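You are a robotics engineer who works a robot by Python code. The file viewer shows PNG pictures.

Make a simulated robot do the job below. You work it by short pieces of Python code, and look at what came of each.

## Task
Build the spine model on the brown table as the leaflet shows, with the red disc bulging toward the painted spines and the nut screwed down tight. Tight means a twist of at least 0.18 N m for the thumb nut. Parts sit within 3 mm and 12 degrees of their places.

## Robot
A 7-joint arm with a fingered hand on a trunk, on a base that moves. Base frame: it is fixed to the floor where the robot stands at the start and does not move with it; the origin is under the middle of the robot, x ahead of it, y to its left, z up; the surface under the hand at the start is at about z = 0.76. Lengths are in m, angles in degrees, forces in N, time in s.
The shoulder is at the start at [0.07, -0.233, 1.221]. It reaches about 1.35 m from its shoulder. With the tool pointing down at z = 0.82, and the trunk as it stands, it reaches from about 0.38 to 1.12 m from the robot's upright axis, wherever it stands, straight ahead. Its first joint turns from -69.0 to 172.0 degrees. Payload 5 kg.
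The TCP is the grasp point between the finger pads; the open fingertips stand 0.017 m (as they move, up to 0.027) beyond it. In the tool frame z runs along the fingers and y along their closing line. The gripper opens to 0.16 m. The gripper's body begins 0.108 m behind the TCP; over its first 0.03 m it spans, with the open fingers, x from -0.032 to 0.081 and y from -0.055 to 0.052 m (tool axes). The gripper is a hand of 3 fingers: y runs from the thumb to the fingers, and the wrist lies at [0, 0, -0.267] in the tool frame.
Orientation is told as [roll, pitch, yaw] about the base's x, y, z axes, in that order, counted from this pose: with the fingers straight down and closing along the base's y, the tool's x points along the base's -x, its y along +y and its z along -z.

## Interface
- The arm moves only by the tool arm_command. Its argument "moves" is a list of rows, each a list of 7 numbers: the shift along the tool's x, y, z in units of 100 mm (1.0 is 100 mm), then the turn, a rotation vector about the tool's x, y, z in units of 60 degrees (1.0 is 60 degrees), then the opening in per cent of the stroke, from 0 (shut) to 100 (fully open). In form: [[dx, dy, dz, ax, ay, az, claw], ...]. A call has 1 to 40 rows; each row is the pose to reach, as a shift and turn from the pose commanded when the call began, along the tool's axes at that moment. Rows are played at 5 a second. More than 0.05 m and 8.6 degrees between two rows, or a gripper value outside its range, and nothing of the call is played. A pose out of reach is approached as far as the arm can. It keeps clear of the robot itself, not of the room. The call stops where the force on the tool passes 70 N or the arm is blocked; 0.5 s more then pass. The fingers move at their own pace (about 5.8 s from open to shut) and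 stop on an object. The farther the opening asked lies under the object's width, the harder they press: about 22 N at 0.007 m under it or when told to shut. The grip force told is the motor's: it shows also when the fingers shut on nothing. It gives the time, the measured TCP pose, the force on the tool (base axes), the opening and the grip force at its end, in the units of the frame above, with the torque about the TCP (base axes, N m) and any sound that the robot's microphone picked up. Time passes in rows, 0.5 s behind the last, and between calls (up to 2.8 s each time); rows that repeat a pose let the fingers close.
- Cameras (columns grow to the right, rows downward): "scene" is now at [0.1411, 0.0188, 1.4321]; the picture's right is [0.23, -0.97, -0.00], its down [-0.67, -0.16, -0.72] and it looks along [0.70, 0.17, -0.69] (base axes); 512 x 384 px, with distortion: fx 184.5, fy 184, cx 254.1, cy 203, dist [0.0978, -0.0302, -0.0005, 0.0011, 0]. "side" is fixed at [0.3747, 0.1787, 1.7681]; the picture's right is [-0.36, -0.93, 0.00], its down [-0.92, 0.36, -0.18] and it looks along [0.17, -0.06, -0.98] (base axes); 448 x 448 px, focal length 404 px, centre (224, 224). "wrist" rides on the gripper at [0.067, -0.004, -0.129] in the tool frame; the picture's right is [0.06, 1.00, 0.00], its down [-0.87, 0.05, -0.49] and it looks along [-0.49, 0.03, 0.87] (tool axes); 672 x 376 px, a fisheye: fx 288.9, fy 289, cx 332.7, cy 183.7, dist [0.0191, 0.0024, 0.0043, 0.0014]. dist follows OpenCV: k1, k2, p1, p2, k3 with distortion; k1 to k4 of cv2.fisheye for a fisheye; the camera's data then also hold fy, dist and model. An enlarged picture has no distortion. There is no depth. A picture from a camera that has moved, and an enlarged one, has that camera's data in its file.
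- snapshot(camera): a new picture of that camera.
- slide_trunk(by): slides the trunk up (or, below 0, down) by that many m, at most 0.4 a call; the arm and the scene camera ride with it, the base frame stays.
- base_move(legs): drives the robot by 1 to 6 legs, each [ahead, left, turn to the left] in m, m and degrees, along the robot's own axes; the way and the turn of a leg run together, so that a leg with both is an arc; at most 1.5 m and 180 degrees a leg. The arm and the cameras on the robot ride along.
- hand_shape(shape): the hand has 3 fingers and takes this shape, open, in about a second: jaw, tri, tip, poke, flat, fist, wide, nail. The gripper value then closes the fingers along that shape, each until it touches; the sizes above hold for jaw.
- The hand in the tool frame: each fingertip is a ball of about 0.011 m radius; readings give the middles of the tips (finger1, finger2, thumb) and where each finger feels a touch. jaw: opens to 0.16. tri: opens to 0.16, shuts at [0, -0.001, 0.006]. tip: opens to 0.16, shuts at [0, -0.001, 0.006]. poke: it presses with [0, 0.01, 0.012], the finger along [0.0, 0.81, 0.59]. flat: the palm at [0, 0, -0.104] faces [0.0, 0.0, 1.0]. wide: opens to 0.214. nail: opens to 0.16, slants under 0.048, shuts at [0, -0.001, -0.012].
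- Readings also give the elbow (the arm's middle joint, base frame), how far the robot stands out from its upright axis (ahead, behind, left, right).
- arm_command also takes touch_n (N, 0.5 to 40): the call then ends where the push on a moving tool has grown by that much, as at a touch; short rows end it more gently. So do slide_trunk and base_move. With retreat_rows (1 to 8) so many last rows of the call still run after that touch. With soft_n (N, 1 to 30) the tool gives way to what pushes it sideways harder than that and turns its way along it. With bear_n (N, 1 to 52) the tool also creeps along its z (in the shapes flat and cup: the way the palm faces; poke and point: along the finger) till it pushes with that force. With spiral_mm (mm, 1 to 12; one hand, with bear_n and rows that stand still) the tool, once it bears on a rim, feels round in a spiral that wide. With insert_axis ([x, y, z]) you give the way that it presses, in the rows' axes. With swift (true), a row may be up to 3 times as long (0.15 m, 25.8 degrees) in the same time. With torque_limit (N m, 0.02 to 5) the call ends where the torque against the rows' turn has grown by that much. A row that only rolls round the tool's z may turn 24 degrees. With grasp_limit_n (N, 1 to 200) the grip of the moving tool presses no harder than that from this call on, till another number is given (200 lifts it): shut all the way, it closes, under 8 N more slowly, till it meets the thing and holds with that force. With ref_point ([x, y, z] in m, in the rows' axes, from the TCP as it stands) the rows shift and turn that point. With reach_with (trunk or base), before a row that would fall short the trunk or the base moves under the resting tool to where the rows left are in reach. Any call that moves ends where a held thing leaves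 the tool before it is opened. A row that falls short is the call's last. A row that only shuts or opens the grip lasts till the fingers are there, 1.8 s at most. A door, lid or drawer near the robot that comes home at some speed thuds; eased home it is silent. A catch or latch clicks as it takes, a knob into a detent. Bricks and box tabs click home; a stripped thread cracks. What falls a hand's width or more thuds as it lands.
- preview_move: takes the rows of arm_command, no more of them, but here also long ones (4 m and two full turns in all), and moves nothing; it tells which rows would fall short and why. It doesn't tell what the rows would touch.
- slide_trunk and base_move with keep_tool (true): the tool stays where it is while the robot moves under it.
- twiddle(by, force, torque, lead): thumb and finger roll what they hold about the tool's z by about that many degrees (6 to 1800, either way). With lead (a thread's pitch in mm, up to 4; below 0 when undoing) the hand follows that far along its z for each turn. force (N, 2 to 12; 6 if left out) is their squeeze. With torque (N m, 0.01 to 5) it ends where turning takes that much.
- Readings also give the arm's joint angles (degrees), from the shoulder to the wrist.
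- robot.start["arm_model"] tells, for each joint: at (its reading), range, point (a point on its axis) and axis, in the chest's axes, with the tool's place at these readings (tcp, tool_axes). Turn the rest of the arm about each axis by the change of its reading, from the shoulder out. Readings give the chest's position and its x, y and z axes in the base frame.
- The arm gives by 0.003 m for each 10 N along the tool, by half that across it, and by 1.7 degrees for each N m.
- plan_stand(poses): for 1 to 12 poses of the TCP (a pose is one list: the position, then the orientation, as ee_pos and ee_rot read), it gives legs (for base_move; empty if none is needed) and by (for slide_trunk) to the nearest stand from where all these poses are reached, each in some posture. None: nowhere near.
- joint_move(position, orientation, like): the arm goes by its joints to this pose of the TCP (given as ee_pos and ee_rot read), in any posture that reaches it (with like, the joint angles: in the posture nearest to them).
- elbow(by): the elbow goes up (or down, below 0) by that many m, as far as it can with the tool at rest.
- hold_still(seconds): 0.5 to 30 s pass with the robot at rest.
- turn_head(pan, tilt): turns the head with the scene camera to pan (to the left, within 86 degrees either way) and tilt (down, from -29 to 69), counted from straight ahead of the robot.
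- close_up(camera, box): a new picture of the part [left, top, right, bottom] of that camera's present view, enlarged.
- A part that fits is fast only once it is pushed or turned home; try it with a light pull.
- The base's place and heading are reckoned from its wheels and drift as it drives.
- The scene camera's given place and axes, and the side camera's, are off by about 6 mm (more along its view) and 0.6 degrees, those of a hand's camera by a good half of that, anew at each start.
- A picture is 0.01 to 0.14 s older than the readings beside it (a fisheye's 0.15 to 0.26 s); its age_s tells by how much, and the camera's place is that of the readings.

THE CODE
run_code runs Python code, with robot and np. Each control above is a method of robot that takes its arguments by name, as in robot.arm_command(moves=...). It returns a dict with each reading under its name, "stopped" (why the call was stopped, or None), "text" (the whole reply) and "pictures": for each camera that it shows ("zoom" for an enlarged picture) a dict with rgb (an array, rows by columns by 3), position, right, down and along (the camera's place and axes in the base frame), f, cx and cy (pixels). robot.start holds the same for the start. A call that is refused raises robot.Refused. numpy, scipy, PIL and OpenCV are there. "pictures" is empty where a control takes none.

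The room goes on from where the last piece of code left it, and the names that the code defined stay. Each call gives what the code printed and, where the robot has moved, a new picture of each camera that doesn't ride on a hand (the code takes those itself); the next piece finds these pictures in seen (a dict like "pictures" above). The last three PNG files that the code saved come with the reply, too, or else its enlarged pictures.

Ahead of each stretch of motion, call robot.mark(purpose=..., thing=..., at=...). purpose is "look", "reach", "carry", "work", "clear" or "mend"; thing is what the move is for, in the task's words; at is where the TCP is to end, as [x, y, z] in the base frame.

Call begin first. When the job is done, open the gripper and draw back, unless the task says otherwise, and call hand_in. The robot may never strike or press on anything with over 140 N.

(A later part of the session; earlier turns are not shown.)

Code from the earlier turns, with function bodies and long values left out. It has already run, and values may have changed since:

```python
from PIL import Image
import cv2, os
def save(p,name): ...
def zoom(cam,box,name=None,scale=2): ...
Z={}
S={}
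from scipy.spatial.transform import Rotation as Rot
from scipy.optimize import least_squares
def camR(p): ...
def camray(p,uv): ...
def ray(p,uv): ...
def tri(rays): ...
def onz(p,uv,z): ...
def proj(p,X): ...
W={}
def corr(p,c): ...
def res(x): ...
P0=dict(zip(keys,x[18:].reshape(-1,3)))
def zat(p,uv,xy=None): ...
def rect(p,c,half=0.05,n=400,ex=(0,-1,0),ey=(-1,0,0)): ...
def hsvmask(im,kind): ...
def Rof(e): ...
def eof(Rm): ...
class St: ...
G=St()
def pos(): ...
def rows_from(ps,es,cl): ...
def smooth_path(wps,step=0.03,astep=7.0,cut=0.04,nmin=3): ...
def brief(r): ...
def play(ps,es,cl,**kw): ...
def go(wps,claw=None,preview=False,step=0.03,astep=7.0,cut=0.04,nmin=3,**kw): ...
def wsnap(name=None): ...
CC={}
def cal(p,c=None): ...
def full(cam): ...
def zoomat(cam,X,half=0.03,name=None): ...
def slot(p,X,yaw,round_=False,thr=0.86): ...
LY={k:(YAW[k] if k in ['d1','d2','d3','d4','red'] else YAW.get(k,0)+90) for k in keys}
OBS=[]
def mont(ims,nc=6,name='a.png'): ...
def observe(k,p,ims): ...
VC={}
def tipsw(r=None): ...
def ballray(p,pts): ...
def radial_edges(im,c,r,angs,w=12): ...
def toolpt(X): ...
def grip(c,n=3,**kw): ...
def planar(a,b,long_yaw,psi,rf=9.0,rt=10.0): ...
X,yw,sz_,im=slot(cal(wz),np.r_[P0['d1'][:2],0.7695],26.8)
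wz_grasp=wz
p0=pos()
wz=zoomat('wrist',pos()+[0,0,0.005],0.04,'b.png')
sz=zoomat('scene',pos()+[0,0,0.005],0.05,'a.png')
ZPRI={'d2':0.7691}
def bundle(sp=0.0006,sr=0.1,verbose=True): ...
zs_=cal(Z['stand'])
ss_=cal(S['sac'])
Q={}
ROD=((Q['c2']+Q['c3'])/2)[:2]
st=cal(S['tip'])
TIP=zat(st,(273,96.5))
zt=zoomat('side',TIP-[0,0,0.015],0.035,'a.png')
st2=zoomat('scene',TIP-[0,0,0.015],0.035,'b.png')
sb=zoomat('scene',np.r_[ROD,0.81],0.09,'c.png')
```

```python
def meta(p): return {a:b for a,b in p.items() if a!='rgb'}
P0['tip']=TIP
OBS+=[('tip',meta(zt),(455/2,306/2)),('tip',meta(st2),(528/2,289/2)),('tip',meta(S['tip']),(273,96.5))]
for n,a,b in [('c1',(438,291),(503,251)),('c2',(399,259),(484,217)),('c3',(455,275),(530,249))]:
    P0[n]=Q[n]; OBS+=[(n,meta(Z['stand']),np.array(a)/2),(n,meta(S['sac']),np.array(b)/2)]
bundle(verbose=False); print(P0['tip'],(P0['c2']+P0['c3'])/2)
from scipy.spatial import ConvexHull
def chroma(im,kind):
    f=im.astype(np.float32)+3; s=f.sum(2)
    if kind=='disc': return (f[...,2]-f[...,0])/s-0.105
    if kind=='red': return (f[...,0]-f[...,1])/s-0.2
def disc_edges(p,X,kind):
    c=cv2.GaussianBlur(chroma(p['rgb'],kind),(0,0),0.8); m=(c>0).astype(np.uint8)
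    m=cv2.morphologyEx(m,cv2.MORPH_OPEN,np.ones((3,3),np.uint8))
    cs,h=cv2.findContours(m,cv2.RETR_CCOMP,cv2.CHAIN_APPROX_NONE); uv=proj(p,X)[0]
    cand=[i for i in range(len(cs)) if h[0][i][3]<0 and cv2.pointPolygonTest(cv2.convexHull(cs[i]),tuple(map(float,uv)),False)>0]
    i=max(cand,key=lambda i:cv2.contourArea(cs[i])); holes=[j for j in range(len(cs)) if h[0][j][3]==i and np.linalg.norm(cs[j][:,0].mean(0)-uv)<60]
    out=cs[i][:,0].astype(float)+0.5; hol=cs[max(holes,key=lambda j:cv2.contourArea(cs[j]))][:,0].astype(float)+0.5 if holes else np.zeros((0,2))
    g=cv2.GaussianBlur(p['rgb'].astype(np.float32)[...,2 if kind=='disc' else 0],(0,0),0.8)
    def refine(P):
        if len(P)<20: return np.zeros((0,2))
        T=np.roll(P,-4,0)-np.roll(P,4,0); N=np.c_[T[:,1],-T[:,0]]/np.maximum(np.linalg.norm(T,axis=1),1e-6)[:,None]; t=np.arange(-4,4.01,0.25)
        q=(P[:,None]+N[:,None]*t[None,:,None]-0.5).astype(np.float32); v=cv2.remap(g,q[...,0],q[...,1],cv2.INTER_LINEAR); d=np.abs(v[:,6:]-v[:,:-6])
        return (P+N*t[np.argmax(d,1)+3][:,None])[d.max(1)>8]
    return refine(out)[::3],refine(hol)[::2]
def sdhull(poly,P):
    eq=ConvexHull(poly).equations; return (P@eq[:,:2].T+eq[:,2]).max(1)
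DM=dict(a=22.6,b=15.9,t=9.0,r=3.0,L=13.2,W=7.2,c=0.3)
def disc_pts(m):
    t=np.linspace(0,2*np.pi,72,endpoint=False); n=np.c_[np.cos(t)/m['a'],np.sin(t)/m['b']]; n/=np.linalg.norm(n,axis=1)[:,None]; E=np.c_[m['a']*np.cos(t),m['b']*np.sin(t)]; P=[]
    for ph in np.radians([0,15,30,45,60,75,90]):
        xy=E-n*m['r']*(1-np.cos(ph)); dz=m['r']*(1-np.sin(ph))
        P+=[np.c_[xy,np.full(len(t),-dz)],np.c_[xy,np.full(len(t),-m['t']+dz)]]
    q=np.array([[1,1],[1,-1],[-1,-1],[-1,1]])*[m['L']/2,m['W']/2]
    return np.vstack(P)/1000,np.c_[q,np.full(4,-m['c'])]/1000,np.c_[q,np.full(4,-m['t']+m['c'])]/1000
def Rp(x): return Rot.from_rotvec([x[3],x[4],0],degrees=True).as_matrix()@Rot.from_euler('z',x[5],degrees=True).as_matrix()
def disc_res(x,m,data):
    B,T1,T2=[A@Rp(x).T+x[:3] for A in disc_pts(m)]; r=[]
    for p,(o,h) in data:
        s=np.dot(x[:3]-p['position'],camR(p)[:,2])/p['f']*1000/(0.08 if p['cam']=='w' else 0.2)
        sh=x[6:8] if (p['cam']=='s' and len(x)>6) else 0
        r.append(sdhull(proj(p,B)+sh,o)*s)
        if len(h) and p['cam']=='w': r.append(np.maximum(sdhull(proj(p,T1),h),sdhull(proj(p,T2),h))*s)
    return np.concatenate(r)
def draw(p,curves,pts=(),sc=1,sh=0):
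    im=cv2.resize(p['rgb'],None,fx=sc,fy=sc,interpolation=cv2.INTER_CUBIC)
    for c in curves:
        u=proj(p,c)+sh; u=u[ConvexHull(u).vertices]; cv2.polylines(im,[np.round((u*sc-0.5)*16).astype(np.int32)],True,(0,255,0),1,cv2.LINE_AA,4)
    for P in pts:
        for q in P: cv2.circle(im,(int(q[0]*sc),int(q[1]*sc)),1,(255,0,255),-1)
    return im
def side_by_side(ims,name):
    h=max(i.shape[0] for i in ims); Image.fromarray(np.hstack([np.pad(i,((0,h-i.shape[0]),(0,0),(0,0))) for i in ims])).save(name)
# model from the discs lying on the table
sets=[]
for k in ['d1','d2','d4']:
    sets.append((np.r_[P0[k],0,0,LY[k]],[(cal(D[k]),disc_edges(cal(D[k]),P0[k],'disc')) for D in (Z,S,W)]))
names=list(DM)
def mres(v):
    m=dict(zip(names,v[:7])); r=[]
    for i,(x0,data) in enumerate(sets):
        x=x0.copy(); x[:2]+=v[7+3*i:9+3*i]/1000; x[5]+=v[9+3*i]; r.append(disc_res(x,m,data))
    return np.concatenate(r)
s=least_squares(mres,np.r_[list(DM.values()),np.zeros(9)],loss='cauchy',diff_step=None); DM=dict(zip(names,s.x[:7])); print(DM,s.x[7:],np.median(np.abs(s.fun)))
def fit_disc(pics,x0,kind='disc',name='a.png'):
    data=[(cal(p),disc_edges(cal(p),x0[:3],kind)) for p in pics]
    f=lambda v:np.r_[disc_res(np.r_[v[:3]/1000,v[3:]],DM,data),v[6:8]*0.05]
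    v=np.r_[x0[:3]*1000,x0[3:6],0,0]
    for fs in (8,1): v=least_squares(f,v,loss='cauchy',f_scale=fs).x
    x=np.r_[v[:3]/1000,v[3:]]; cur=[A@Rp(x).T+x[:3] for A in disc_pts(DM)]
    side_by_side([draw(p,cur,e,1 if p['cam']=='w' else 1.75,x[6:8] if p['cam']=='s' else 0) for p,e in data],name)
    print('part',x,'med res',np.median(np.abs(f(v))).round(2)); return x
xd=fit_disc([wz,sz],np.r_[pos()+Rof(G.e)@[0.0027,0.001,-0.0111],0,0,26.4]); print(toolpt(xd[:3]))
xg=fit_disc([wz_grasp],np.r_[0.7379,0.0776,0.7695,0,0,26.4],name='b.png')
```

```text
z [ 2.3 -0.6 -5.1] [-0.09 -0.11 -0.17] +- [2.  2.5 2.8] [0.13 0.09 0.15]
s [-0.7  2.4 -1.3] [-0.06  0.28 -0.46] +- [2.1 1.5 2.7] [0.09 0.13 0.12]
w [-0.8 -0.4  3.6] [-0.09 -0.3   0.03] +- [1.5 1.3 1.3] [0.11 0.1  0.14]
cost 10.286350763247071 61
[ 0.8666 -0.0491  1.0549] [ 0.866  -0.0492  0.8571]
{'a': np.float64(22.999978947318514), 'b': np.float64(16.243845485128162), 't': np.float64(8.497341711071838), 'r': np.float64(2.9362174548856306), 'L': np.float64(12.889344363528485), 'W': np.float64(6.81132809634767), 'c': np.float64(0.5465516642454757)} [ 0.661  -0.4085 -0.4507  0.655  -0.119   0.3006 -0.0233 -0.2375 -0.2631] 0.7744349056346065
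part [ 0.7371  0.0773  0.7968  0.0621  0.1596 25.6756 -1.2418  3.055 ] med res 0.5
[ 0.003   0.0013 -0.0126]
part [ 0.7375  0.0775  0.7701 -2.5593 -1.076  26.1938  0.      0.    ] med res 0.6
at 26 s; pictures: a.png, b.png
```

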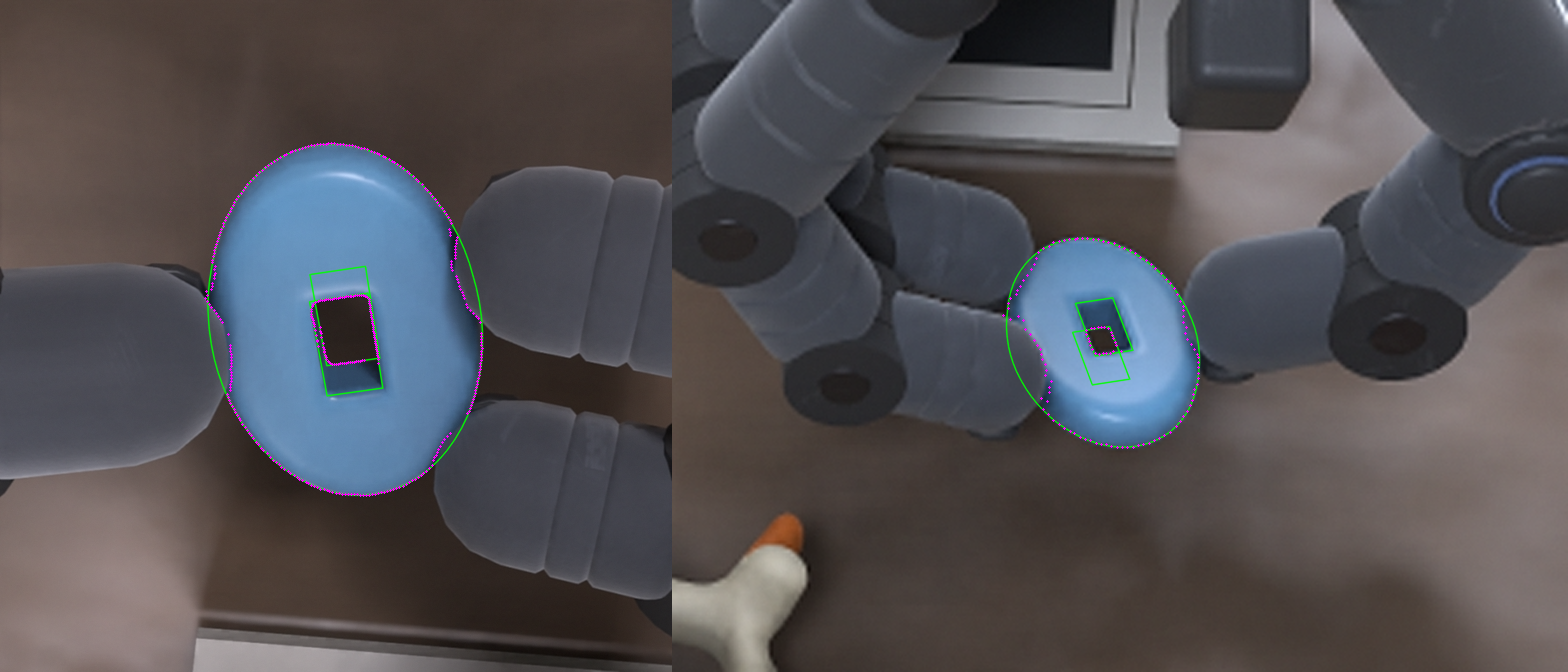

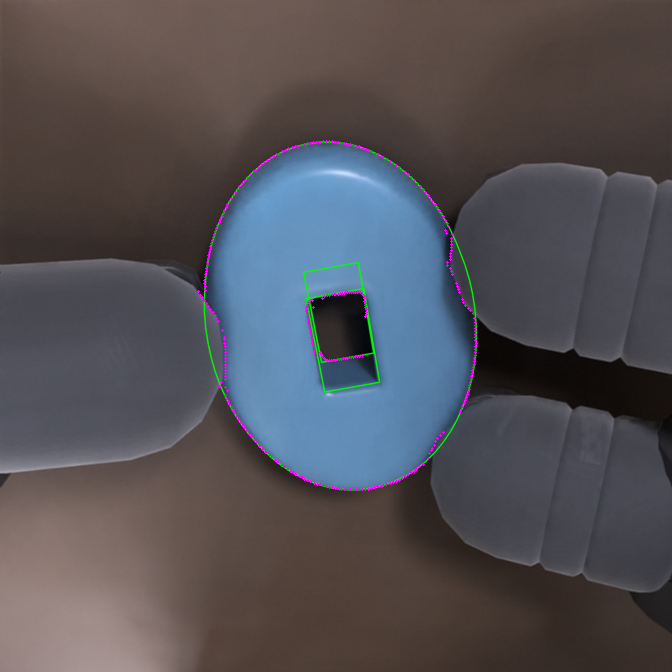

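```python
TIP=P0['tip'].copy(); e=[1.0,0,12.3]
pa=TIP-Rof(e)@np.array([-0.055,-0.002,0.022]); print(pa)
robot.mark(purpose='carry',thing='blue disc',at=[0.869,-0.05,0.957])
go([([0.745,0.065,1.095],e),(pa,e)],0,cut=0.05)
wsnap('c.png')
wt=zoomat('wrist',TIP,0.025,'b.png'); print(proj(cal(wt),TIP))
wz=zoomat('wrist',pos()+[0,0,0.005],0.04); sz=zoomat('scene',pos()+[0,0,0.005],0.05)
xd=fit_disc([wz,sz],np.r_[pos()+Rof(G.e)@[0.003,0.001,-0.012],0,0,25]); print(toolpt(xd[:3]))
```

```text
[ 0.8125 -0.0593  1.077 ]
t 30.2 pos [0.8115, -0.0557, 1.0775] rot [0.8, 0.0, 12.4] F [-0.3, -0.4, 0.1] T [0.01, -0.02, 0.0] w 0.0246 grip 4.5 stopped None
    {'fingertips': [[0.0151, 0.0208, -0.0121], [-0.0151, 0.0225, -0.0126], [0.0007, -0.0262, -0.0142]], 'touch': [[0.012, 0.0135, -0.0114], [-0.0119, 0.015, -0.0106], [0.0013, -0.016, -0.0102]], 'joint angles': [126.2, 18.4, -121.0, 92.4, -69.8, 33.5, 58.4], "joints allow a turn about the tool's z of": [110.0, -240.0], 'trunk travel left (down, up)': [-0.61, 0.33]}
[[341.9457 325.7954]]
part [ 0.8091 -0.0556  1.088  -0.2226 -0.1169 24.65    3.8202 -5.5975] med res 1.0
[ 0.0023  0.0007 -0.0105]
at 30 s; pictures: scene, side, c.png, b.png, a.png
```

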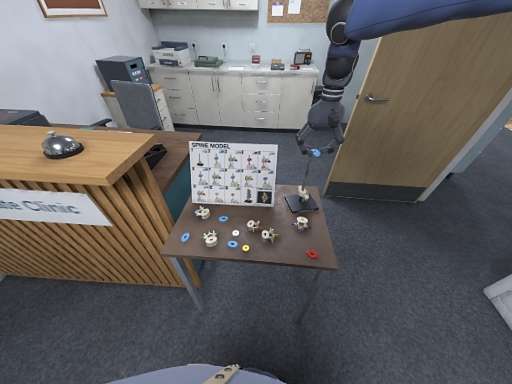

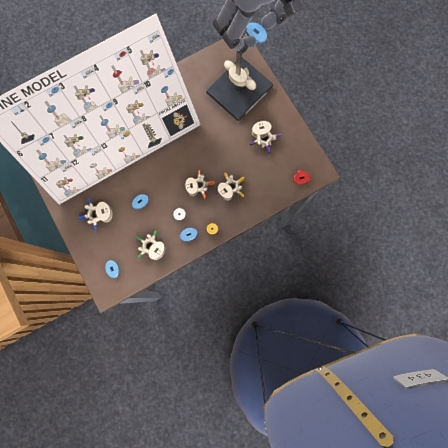

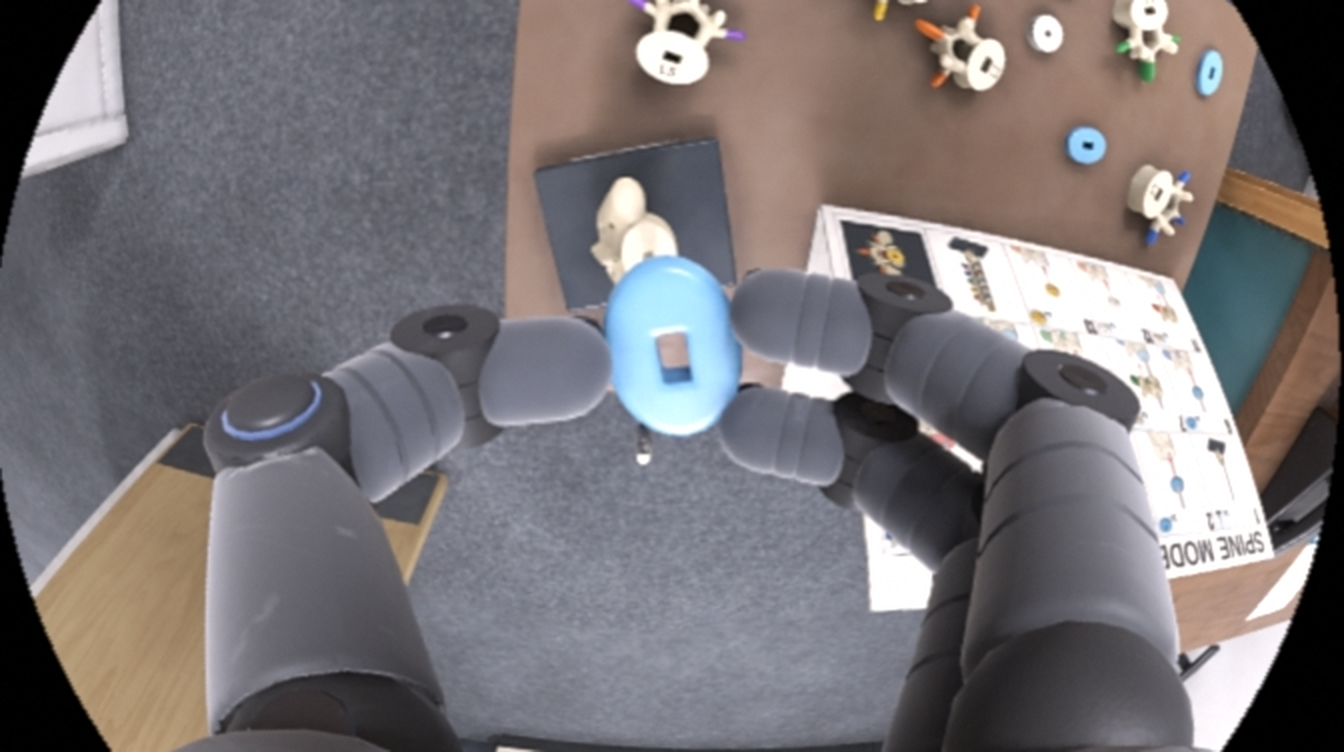

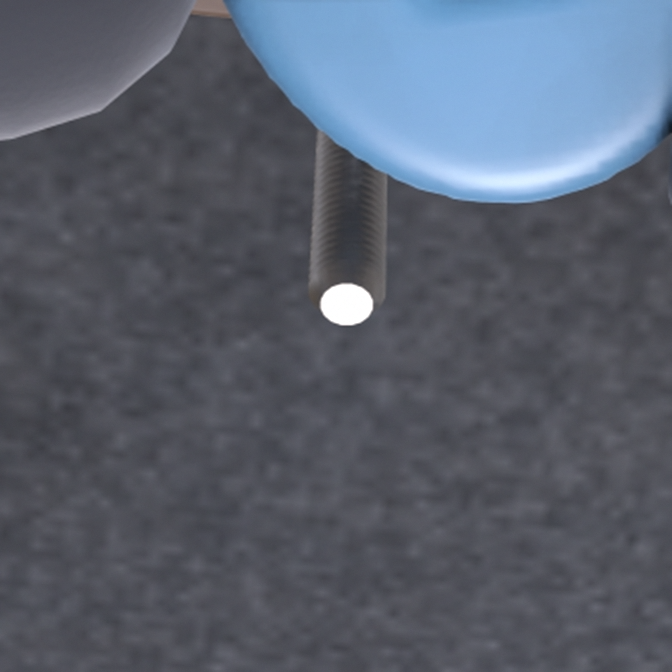

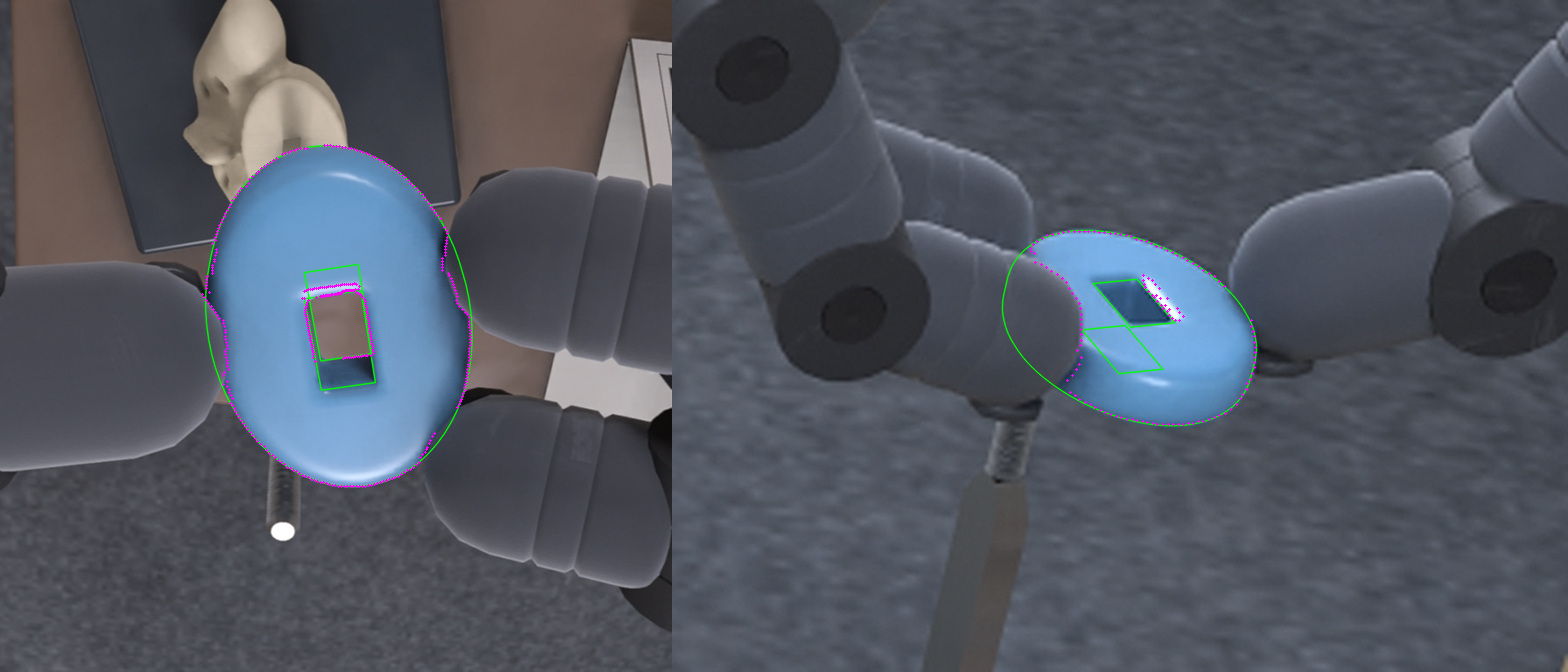

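```python
OBS.append(('tip',meta(wt),(346.7,304)))
ims=[]
for k in ['purple','d2','d4','washer','blue']:
    observe(k,zoomat('wrist',P0[k]),ims)
for k in ['purple','red','d4','blue','nut']:
    observe(k,zoomat('scene',P0[k]),ims)
P0['h1']=xd[:3].copy(); LY['h1']=25
zz=zoomat('side',xd[:3],0.04)
for p in (wz,zz): observe('h1',p,ims)
OBS.append(('h1',meta(sz),proj(cal(sz),xd[:3])[0]+xd[6:8]))
mont(ims,6,'b.png')
bundle()
```

```text
62 purple w [-0.71 -0.3 ] 266.4 [13.9  7.6]
63 d2 w [ 0.05 -2.34] -69.8 [13.5  7.7]
64 d4 w [ 1.08 -3.19] 4.3 [13.5  7.5]
65 washer w [ 0.3  -1.67] 100.3 [7.2 7.2]
66 blue w [ 0.27 -3.07] 172.5 [13.7  7.6]
67 purple s [0.09 0.06] 267.6 [13.9  7.8]
68 red s [0.06 0.08] -100.3 [13.6  8.1]
69 d4 s [0.02 0.07] 4.0 [13.7  7.7]
70 blue s [-0.    0.14] 173.0 [13.5  7.9]
71 nut s [0.03 0.07] 20.7 [7.1 7.1]
72 h1 w [0.2  0.37] 25.1 [14.2  8. ]
73 h1 z [ 1.7  -0.48] 24.5 [13.8  7.5]
z [ 2.3 -1.1 -2.2] [-0.09 -0.16 -0.15] +- [1.9 1.9 2.1] [0.09 0.07 0.13]
s [-1.3  2.   1.4] [-0.08  0.3  -0.45] +- [1.9 1.4 2.1] [0.08 0.11 0.1 ]
w [-0.6 -0.   4.5] [-0.11 -0.24  0.06] +- [1.4 1.3 1.1] [0.09 0.09 0.12]
('s', 0.0) [ 0.01  0.02 -0.02] [-0.   -0.    0.01]
('s', 4.3) [ 0.01 -0.01 -0.  ] [ 0.  0. -0.]
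('s', 26.4) [ 0.01  0.01 -0.  ] [-0.    0.01  0.  ]
('s', 30.2) [-0.04 -0.02  0.02] [-0.   -0.   -0.01]
('w', 0.0) [ 0.06 -0.54  0.42] [ 0.04 -0.04  0.06]
('w', 4.3) [-0.76  0.14  0.54] [-0.04 -0.16 -0.02]
('w', 6.3) [ 0.87 -0.07 -0.25] [ 0.02  0.03 -0.04]
('w', 30.2) [-0.19  0.46 -0.62] [-0.04  0.11  0.01]
blue [0.6786 0.3853 0.7863] [1.6 1.5 0.5]
c1 [ 0.8594 -0.0481  0.8571] [1.6 1.6 0.8]
c2 [ 0.8697 -0.0431  0.8571] [1.6 1.6 0.8]
c3 [ 0.862  -0.0534  0.8565] [1.6 1.6 0.8]
d1 [0.7372 0.0796 0.7691] [1.5 1.5 0.5]
d2 [0.6738 0.2928 0.7692] [1.6 1.4 0.5]
d3 [0.5495 0.2064 0.7691] [1.6 1.4 0.5]
d4 [0.5369 0.4132 0.7692] [1.7 1.5 0.5]
green [0.5381 0.2931 0.7864] [1.6 1.5 0.5]
h1 [ 0.8099 -0.0549  1.0885] [1.5 1.5 0.9]
nut [0.5406 0.1461 0.7748] [1.6 1.4 0.7]
orange [0.7116 0.1789 0.7863] [1.5 1.4 0.6]
purple [ 0.7403 -0.0674  0.7863] [1.5 1.5 0.6]
red [ 0.583  -0.1165  0.7692] [1.6 1.6 0.5]
tip [ 0.8663 -0.0483  1.0541] [1.5 1.6 0.9]
washer [0.6063 0.21   0.7705] [1.5 1.4 0.5]
yellow [0.6183 0.081  0.7863] [1.5 1.4 0.6]
cost 16.61446722870999 75
at 30 s; pictures: b.png
```

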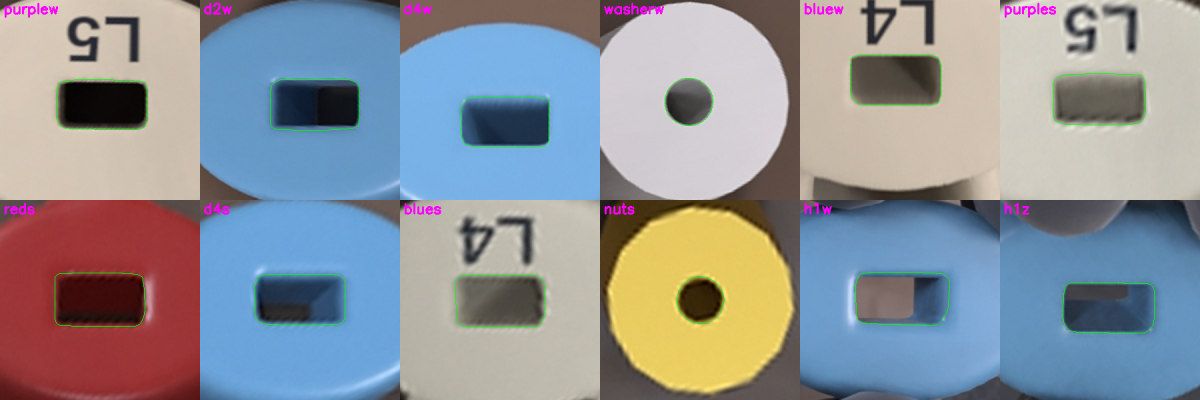

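```python
TIP=P0['tip'].copy()
held=toolpt(P0['h1']); print(held)
d=TIP+[0,0,0.0085+0.010]-P0['h1']
go([(pos()+d,G.e+[0,0,0.2])],0,step=0.02)
def look_held(yaw=25,cams=('wrist','side','scene'),name='a.png',half=0.04):
    X0=pos()+Rof(G.last['ee_rot'])@held; rays=[]; ims=[]; pics=[]; big=[]
    for cam in cams:
        z=zoomat(cam,X0-[0,0,0.005],half); p=cal(z); X,yw,sz_,im=slot(p,X0,yaw); pics.append(z)
        b=z['rgb'].copy(); u=proj(p,TIP)[0]; cv2.drawMarker(b,(int(u[0]),int(u[1])),(255,0,0),cv2.MARKER_CROSS,8,1)
        b=cv2.resize(b,(500,int(500*b.shape[0]/b.shape[1])),interpolation=cv2.INTER_AREA)
        big.append(np.vstack([np.pad(im,((0,0),(0,200),(0,0))),b]))
        if X is None: print(cam,'none'); rays.append(None); continue
        print(cam,'slot - tip (mm)',np.round((X-TIP)*1000,2),'yaw',round(yw,1),np.round(sz_,1)); rays.append(ray(p,proj(p,X)[0]))
    side_by_side(big,name); ok=[r for r in rays if r is not None]
    X=None
    if len(ok)>1:
        X,err=tri(ok); print('tri - tip',np.round((X-TIP)*1000,2),err,'tool',toolpt(X))
    return X,rays,pics
X,rays,pics=look_held()
```

```text
[ 0.0014  0.0013 -0.0109]
t 31.7 pos [0.8698, -0.0516, 1.062] rot [0.7, 0.3, 12.2] F [0.6, -0.1, 0.2] T [0.01, 0.0, 0.01] w 0.0246 grip 4.9 stopped None
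    {'fingertips': [[0.0151, 0.0208, -0.0121], [-0.0151, 0.0225, -0.0126], [0.0007, -0.0262, -0.0142]], 'touch': [[0.0118, 0.0127, -0.0113], [-0.0111, 0.0135, -0.0113], [0.0007, -0.015, -0.0097]], 'joint angles': [123.6, 14.2, -124.0, 82.6, -69.2, 35.6, 53.0], "joints allow a turn about the tool's z of": [120.0, -240.0], 'trunk travel left (down, up)': [-0.61, 0.33]}
wrist slot - tip (mm) [ 1.65 -1.92 18.83] yaw 24.7 [14.1  7.9]
side slot - tip (mm) [ 0.23 -0.61 18.83] yaw 24.8 [13.9  7.5]
scene slot - tip (mm) [-0.98 -0.66 18.83] yaw 24.1 [14.7  7.3]
tri - tip [ 2.22 -1.3  16.99] [0.47, 0.56, 0.41] tool [ 0.0009  0.0023 -0.0091]
at 32 s; pictures: scene, side, a.png
```

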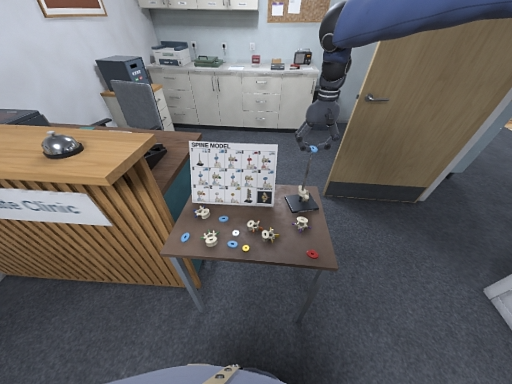

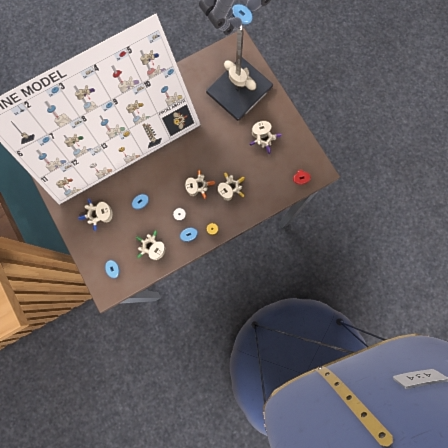

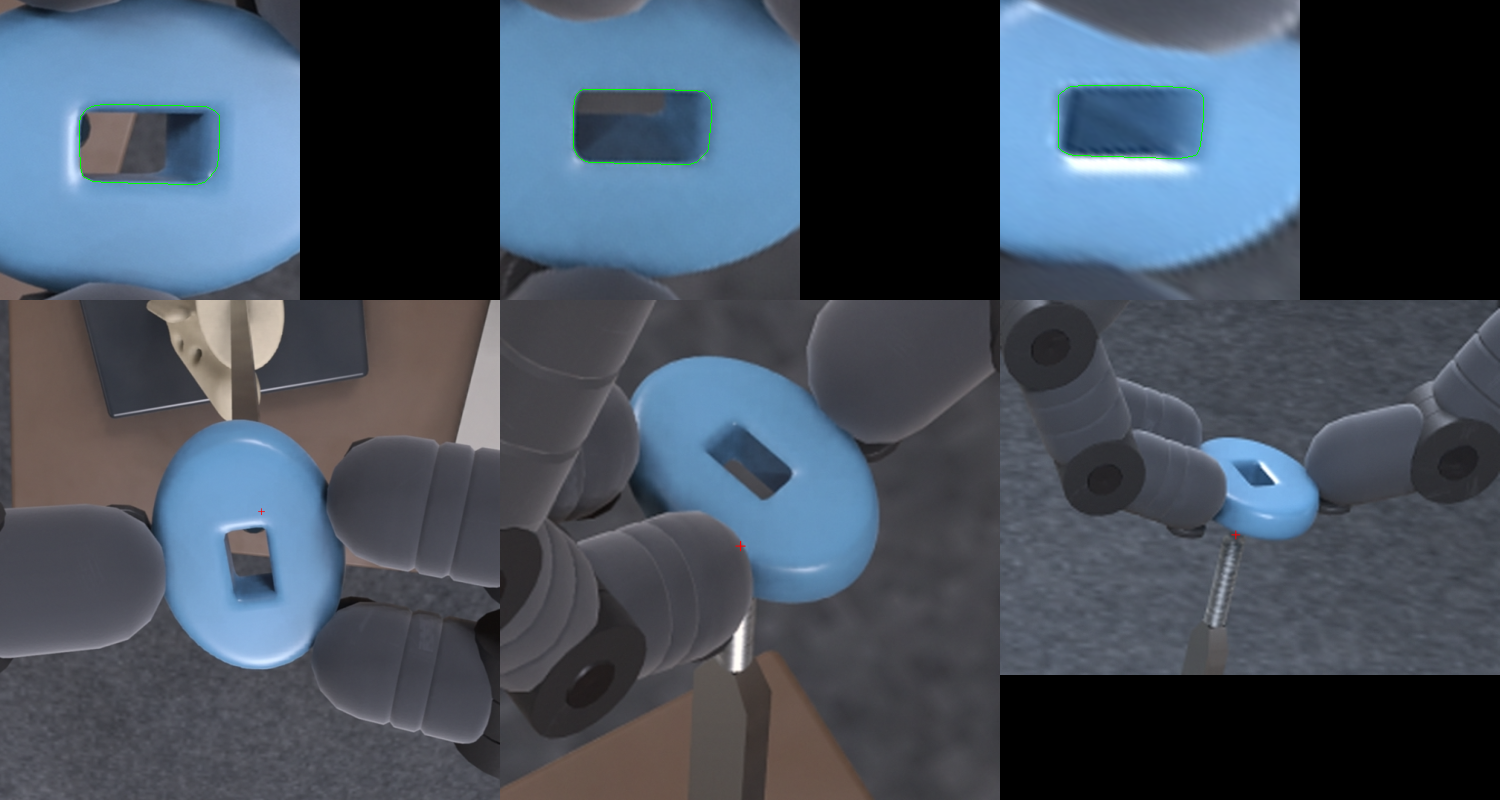

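```python
def lower(dxy,dzs,e=None,claw=None,nlat=2,**kw):
    p0=pos(); e=G.e if e is None else np.array(e,float); fr=[min(1,(i+1)/nlat) for i in range(len(dzs))]
    ps=[p0+np.r_[np.array(dxy)*f,-z]/1000 for f,z in zip(fr,dzs)]; es=[G.e+(e-G.e)*f for f in fr]
    r=play(ps,es,G.claw if claw is None else claw,**kw)
    if not r['stopped'] or 'measured one' not in r['stopped']: G.e=np.array(e); G.Rc=Rof(e)
    return r
lower([-0.85,0.65],[2,4,6,8,10,12,15,18,21],touch_n=1.5)
X,rays,pics=look_held()
```

```text
t 34.0 pos [0.868, -0.0504, 1.0407] rot [0.9, 0.1, 12.3] F [-0.5, 0.1, 0.2] T [0.0, 0.05, 0.03] w 0.0246 grip 5.0 stopped None
    {'fingertips': [[0.0151, 0.0208, -0.0121], [-0.0151, 0.0225, -0.0126], [0.0007, -0.0262, -0.0142]], 'touch': [[0.012, 0.013, -0.0106], [-0.0124, 0.0148, -0.0097], [0.0014, -0.0154, -0.0095]], 'joint angles': [122.3, 14.7, -123.7, 83.6, -68.4, 33.8, 53.9], "joints allow a turn about the tool's z of": [120.0, -240.0], 'trunk travel left (down, up)': [-0.61, 0.33]}
wrist slot - tip (mm) [-0.06 -2.71 -2.47] yaw 24.6 [14.6  8.3]
side slot - tip (mm) [-0.38 -0.3  -2.47] yaw 24.0 [14.2  8.1]
scene slot - tip (mm) [-2.96 -2.52 -2.47] yaw 3.6 [11.3  6.8]
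tri - tip [ 1.6  -2.13 -5.22] [0.2, 0.93, 0.9] tool [ 0.0001  0.0001 -0.0082]
at 34 s; pictures: scene, side, a.png
```

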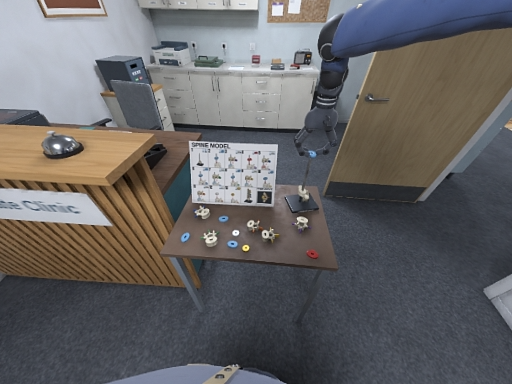

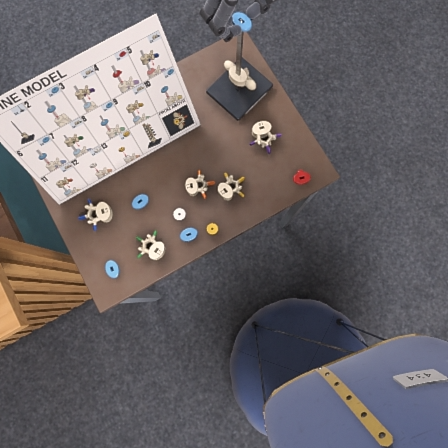

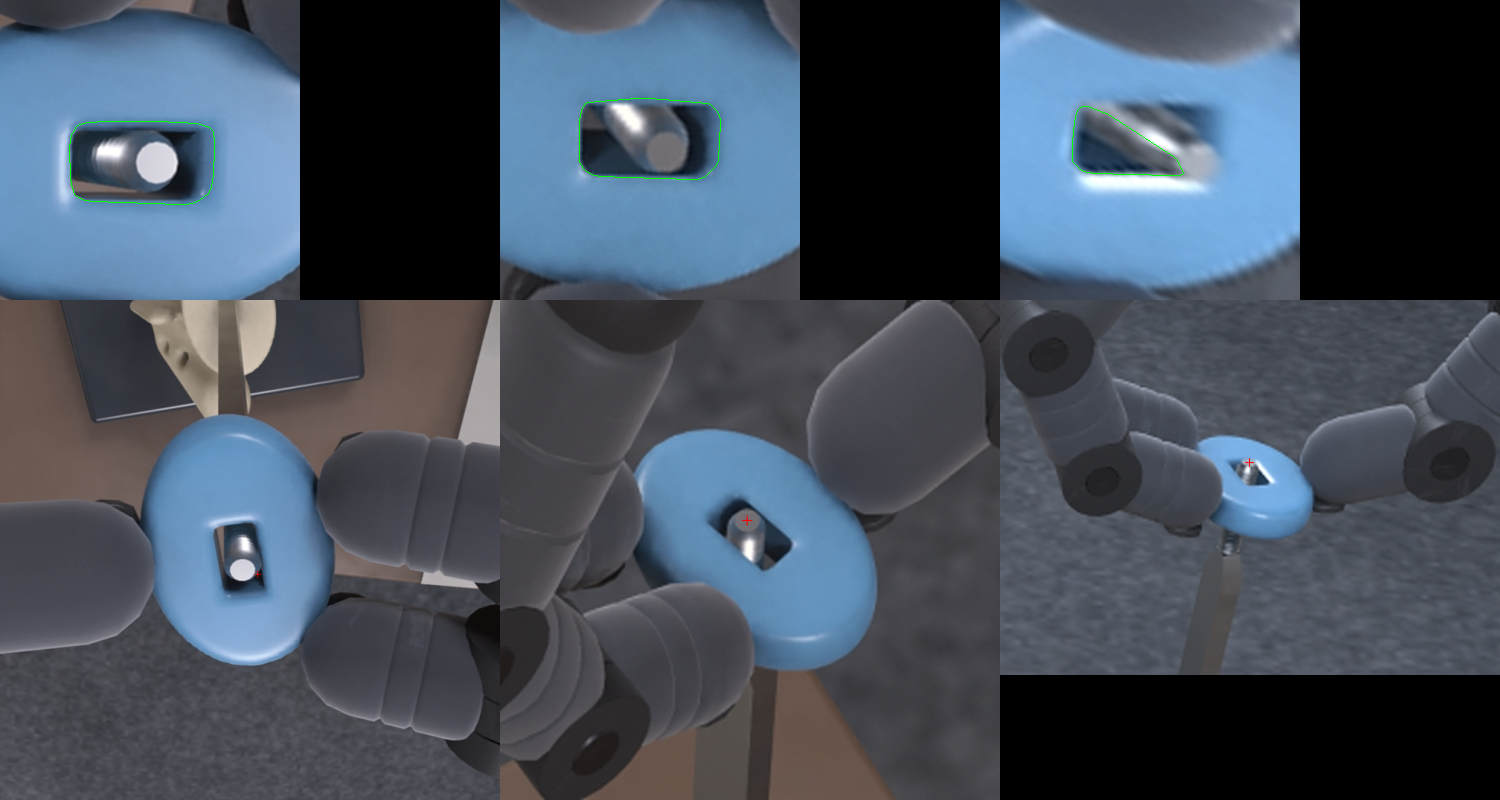

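```python
lower([0,0],[4,8,12,16,19,22,25,28,32,36,41,46,51,56,61,66,71,76,80,83,86],touch_n=2.0)
X,rays,pics=look_held()
zoomat('scene',pos()+[0,0,0.0],0.14,'b.png');
```

```text
t 38.2 pos [0.8679, -0.0503, 0.9721] rot [0.9, 0.1, 12.3] F [0.1, 0.9, -0.6] T [0.0, 0.02, 0.04] w 0.0246 grip 5.1 stopped stopped in row 18: the force on the tool changed by as much as was asked; the commanded pose now lies on the row's line, as far along as the tool got
    {'fingertips': [[0.0151, 0.0208, -0.0121], [-0.0151, 0.0225, -0.0126], [0.0007, -0.0262, -0.0142]], 'touch': [[0.0119, 0.0132, -0.0099], [-0.0118, 0.0139, -0.0096], [0.0021, -0.0157, -0.0108]], 'joint angles': [117.9, 15.2, -124.2, 85.0, -65.4, 29.2, 55.9], "joints allow a turn about the tool's z of": [120.0, -240.0], 'trunk travel left (down, up)': [-0.61, 0.33], 'stopped in row 18': "the force on the tool changed by as much as was asked; the commanded pose now lies on the row's line, as far along as the tool got"}
wrist none
side none
scene none
at 38 s; pictures: scene, side, a.png, b.png
```

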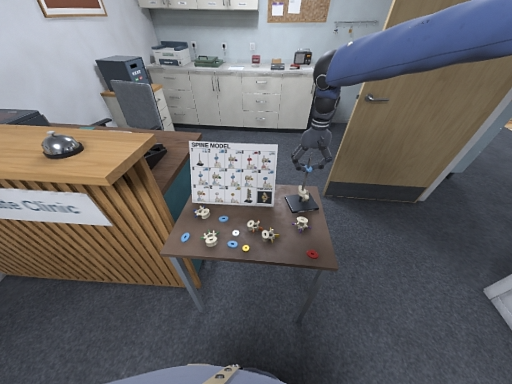

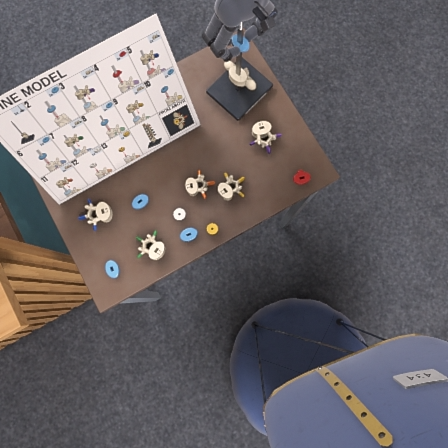

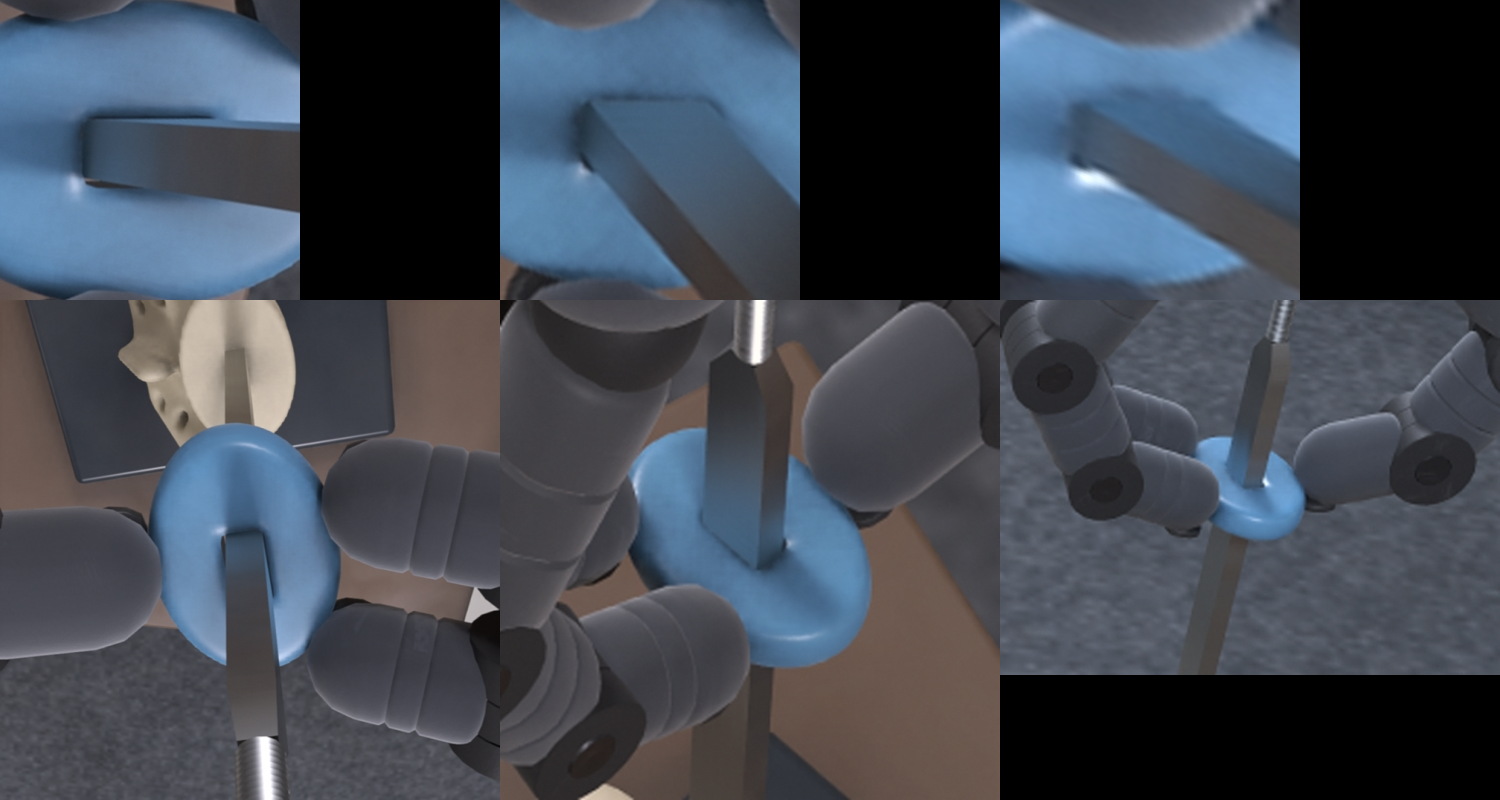

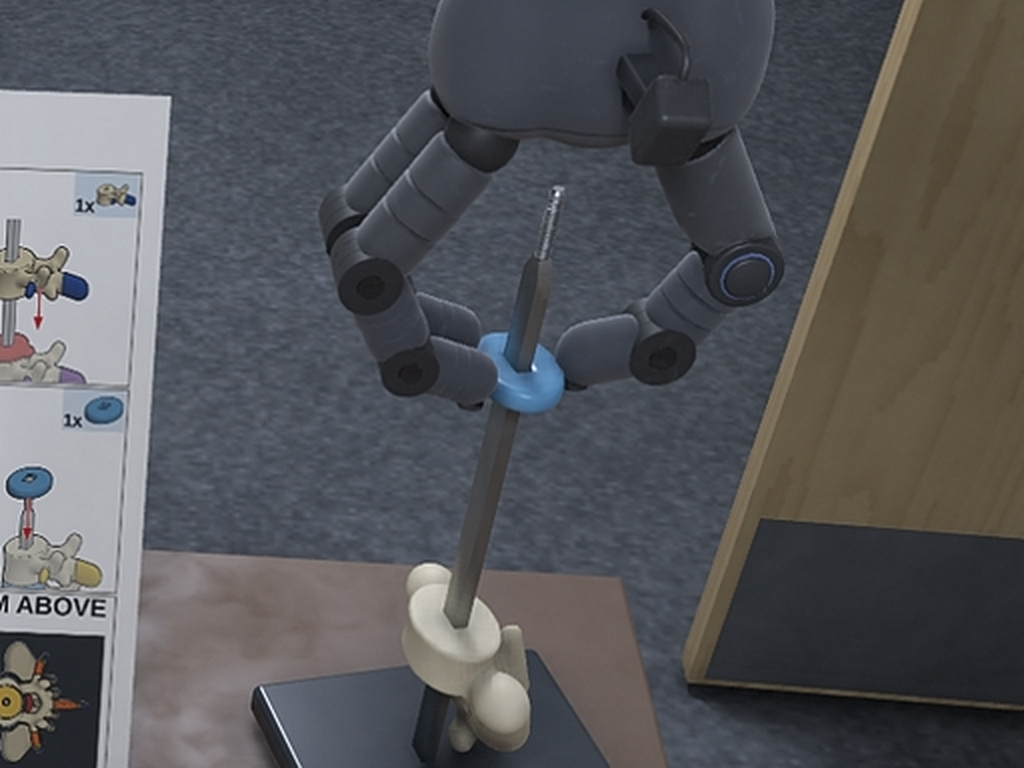

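```python
lower([0,0.2],[3,7,11,14,16,18],touch_n=3.0)
robot.mark(purpose='clear',thing='blue disc',at=[0.79,-0.066,0.965])
grip(27,2); print(G.last['text'][-300:])
zoomat('scene',np.r_[ROD,0.91],0.10,'a.png'); zoomat('side',np.r_[ROD,0.86],0.05,'b.png');
```

```text
t 40.2 pos [0.8683, -0.051, 0.9551] rot [0.9, 0.1, 12.3] F [1.5, 1.1, -0.4] T [-0.05, 0.01, 0.05] w 0.0246 grip 5.2 stopped stopped in row 6: the force on the tool changed by as much as was asked; the commanded pose now lies on the row's line, as far along as the tool got
    {'fingertips': [[0.0151, 0.0208, -0.0121], [-0.0151, 0.0225, -0.0126], [0.0007, -0.0262, -0.0142]], 'touch': [[0.0116, 0.014, -0.0102], [-0.0114, 0.0143, -0.0099], [0.0005, -0.0161, -0.0093]], 'joint angles': [116.8, 15.3, -124.2, 85.2, -64.9, 28.0, 56.1], "joints allow a turn about the tool's z of": [120.0, -240.0], 'trunk travel left (down, up)': [-0.61, 0.33], 'stopped in row 6': "the force on the tool changed by as much as was asked; the commanded pose now lies on the row's line, as far along as the tool got"}
t 41.5 pos [0.868, -0.0512, 0.9553] rot [0.8, 0.1, 12.1] F [-0.5, 0.2, -0.8] T [-0.04, 0.0, 0.0] w 0.0417 grip 0.0 stopped None
    {'mean force': [0.58, 0.5, 0.03], 'fingertips': [[0.0152, 0.032, -0.0123], [-0.0147, 0.033, -0.0103], [-0.0003, -0.0342, -0.0128]], 'joint angles': [116.8, 15.3, -124.2, 85.2, -64.9, 28.0, 56.2], "joints allow a turn about the tool's z of": [120.0, -240.0], 'trunk travel left (down, up)': [-0.61, 0.33]}
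l's z of: [120.0, -240.0]
trunk travel left (down, up): [-0.61, 0.33]
robot x, y, heading: [-0.0002, 0.0009, -0.1]
stands out: [0.93, 0.28, 0.28, 0.452]
chest position: [0.007, -0.0029, 1.2196]
chest axes: [[1.0, 0.0, -0.0053], [0.0, 1.0, 0.0025], [0.0053, -0.0025, 1.0]]
head pan, tilt: [13.5, 43.4]
at 42 s; pictures: scene, side, a.png, b.png
```

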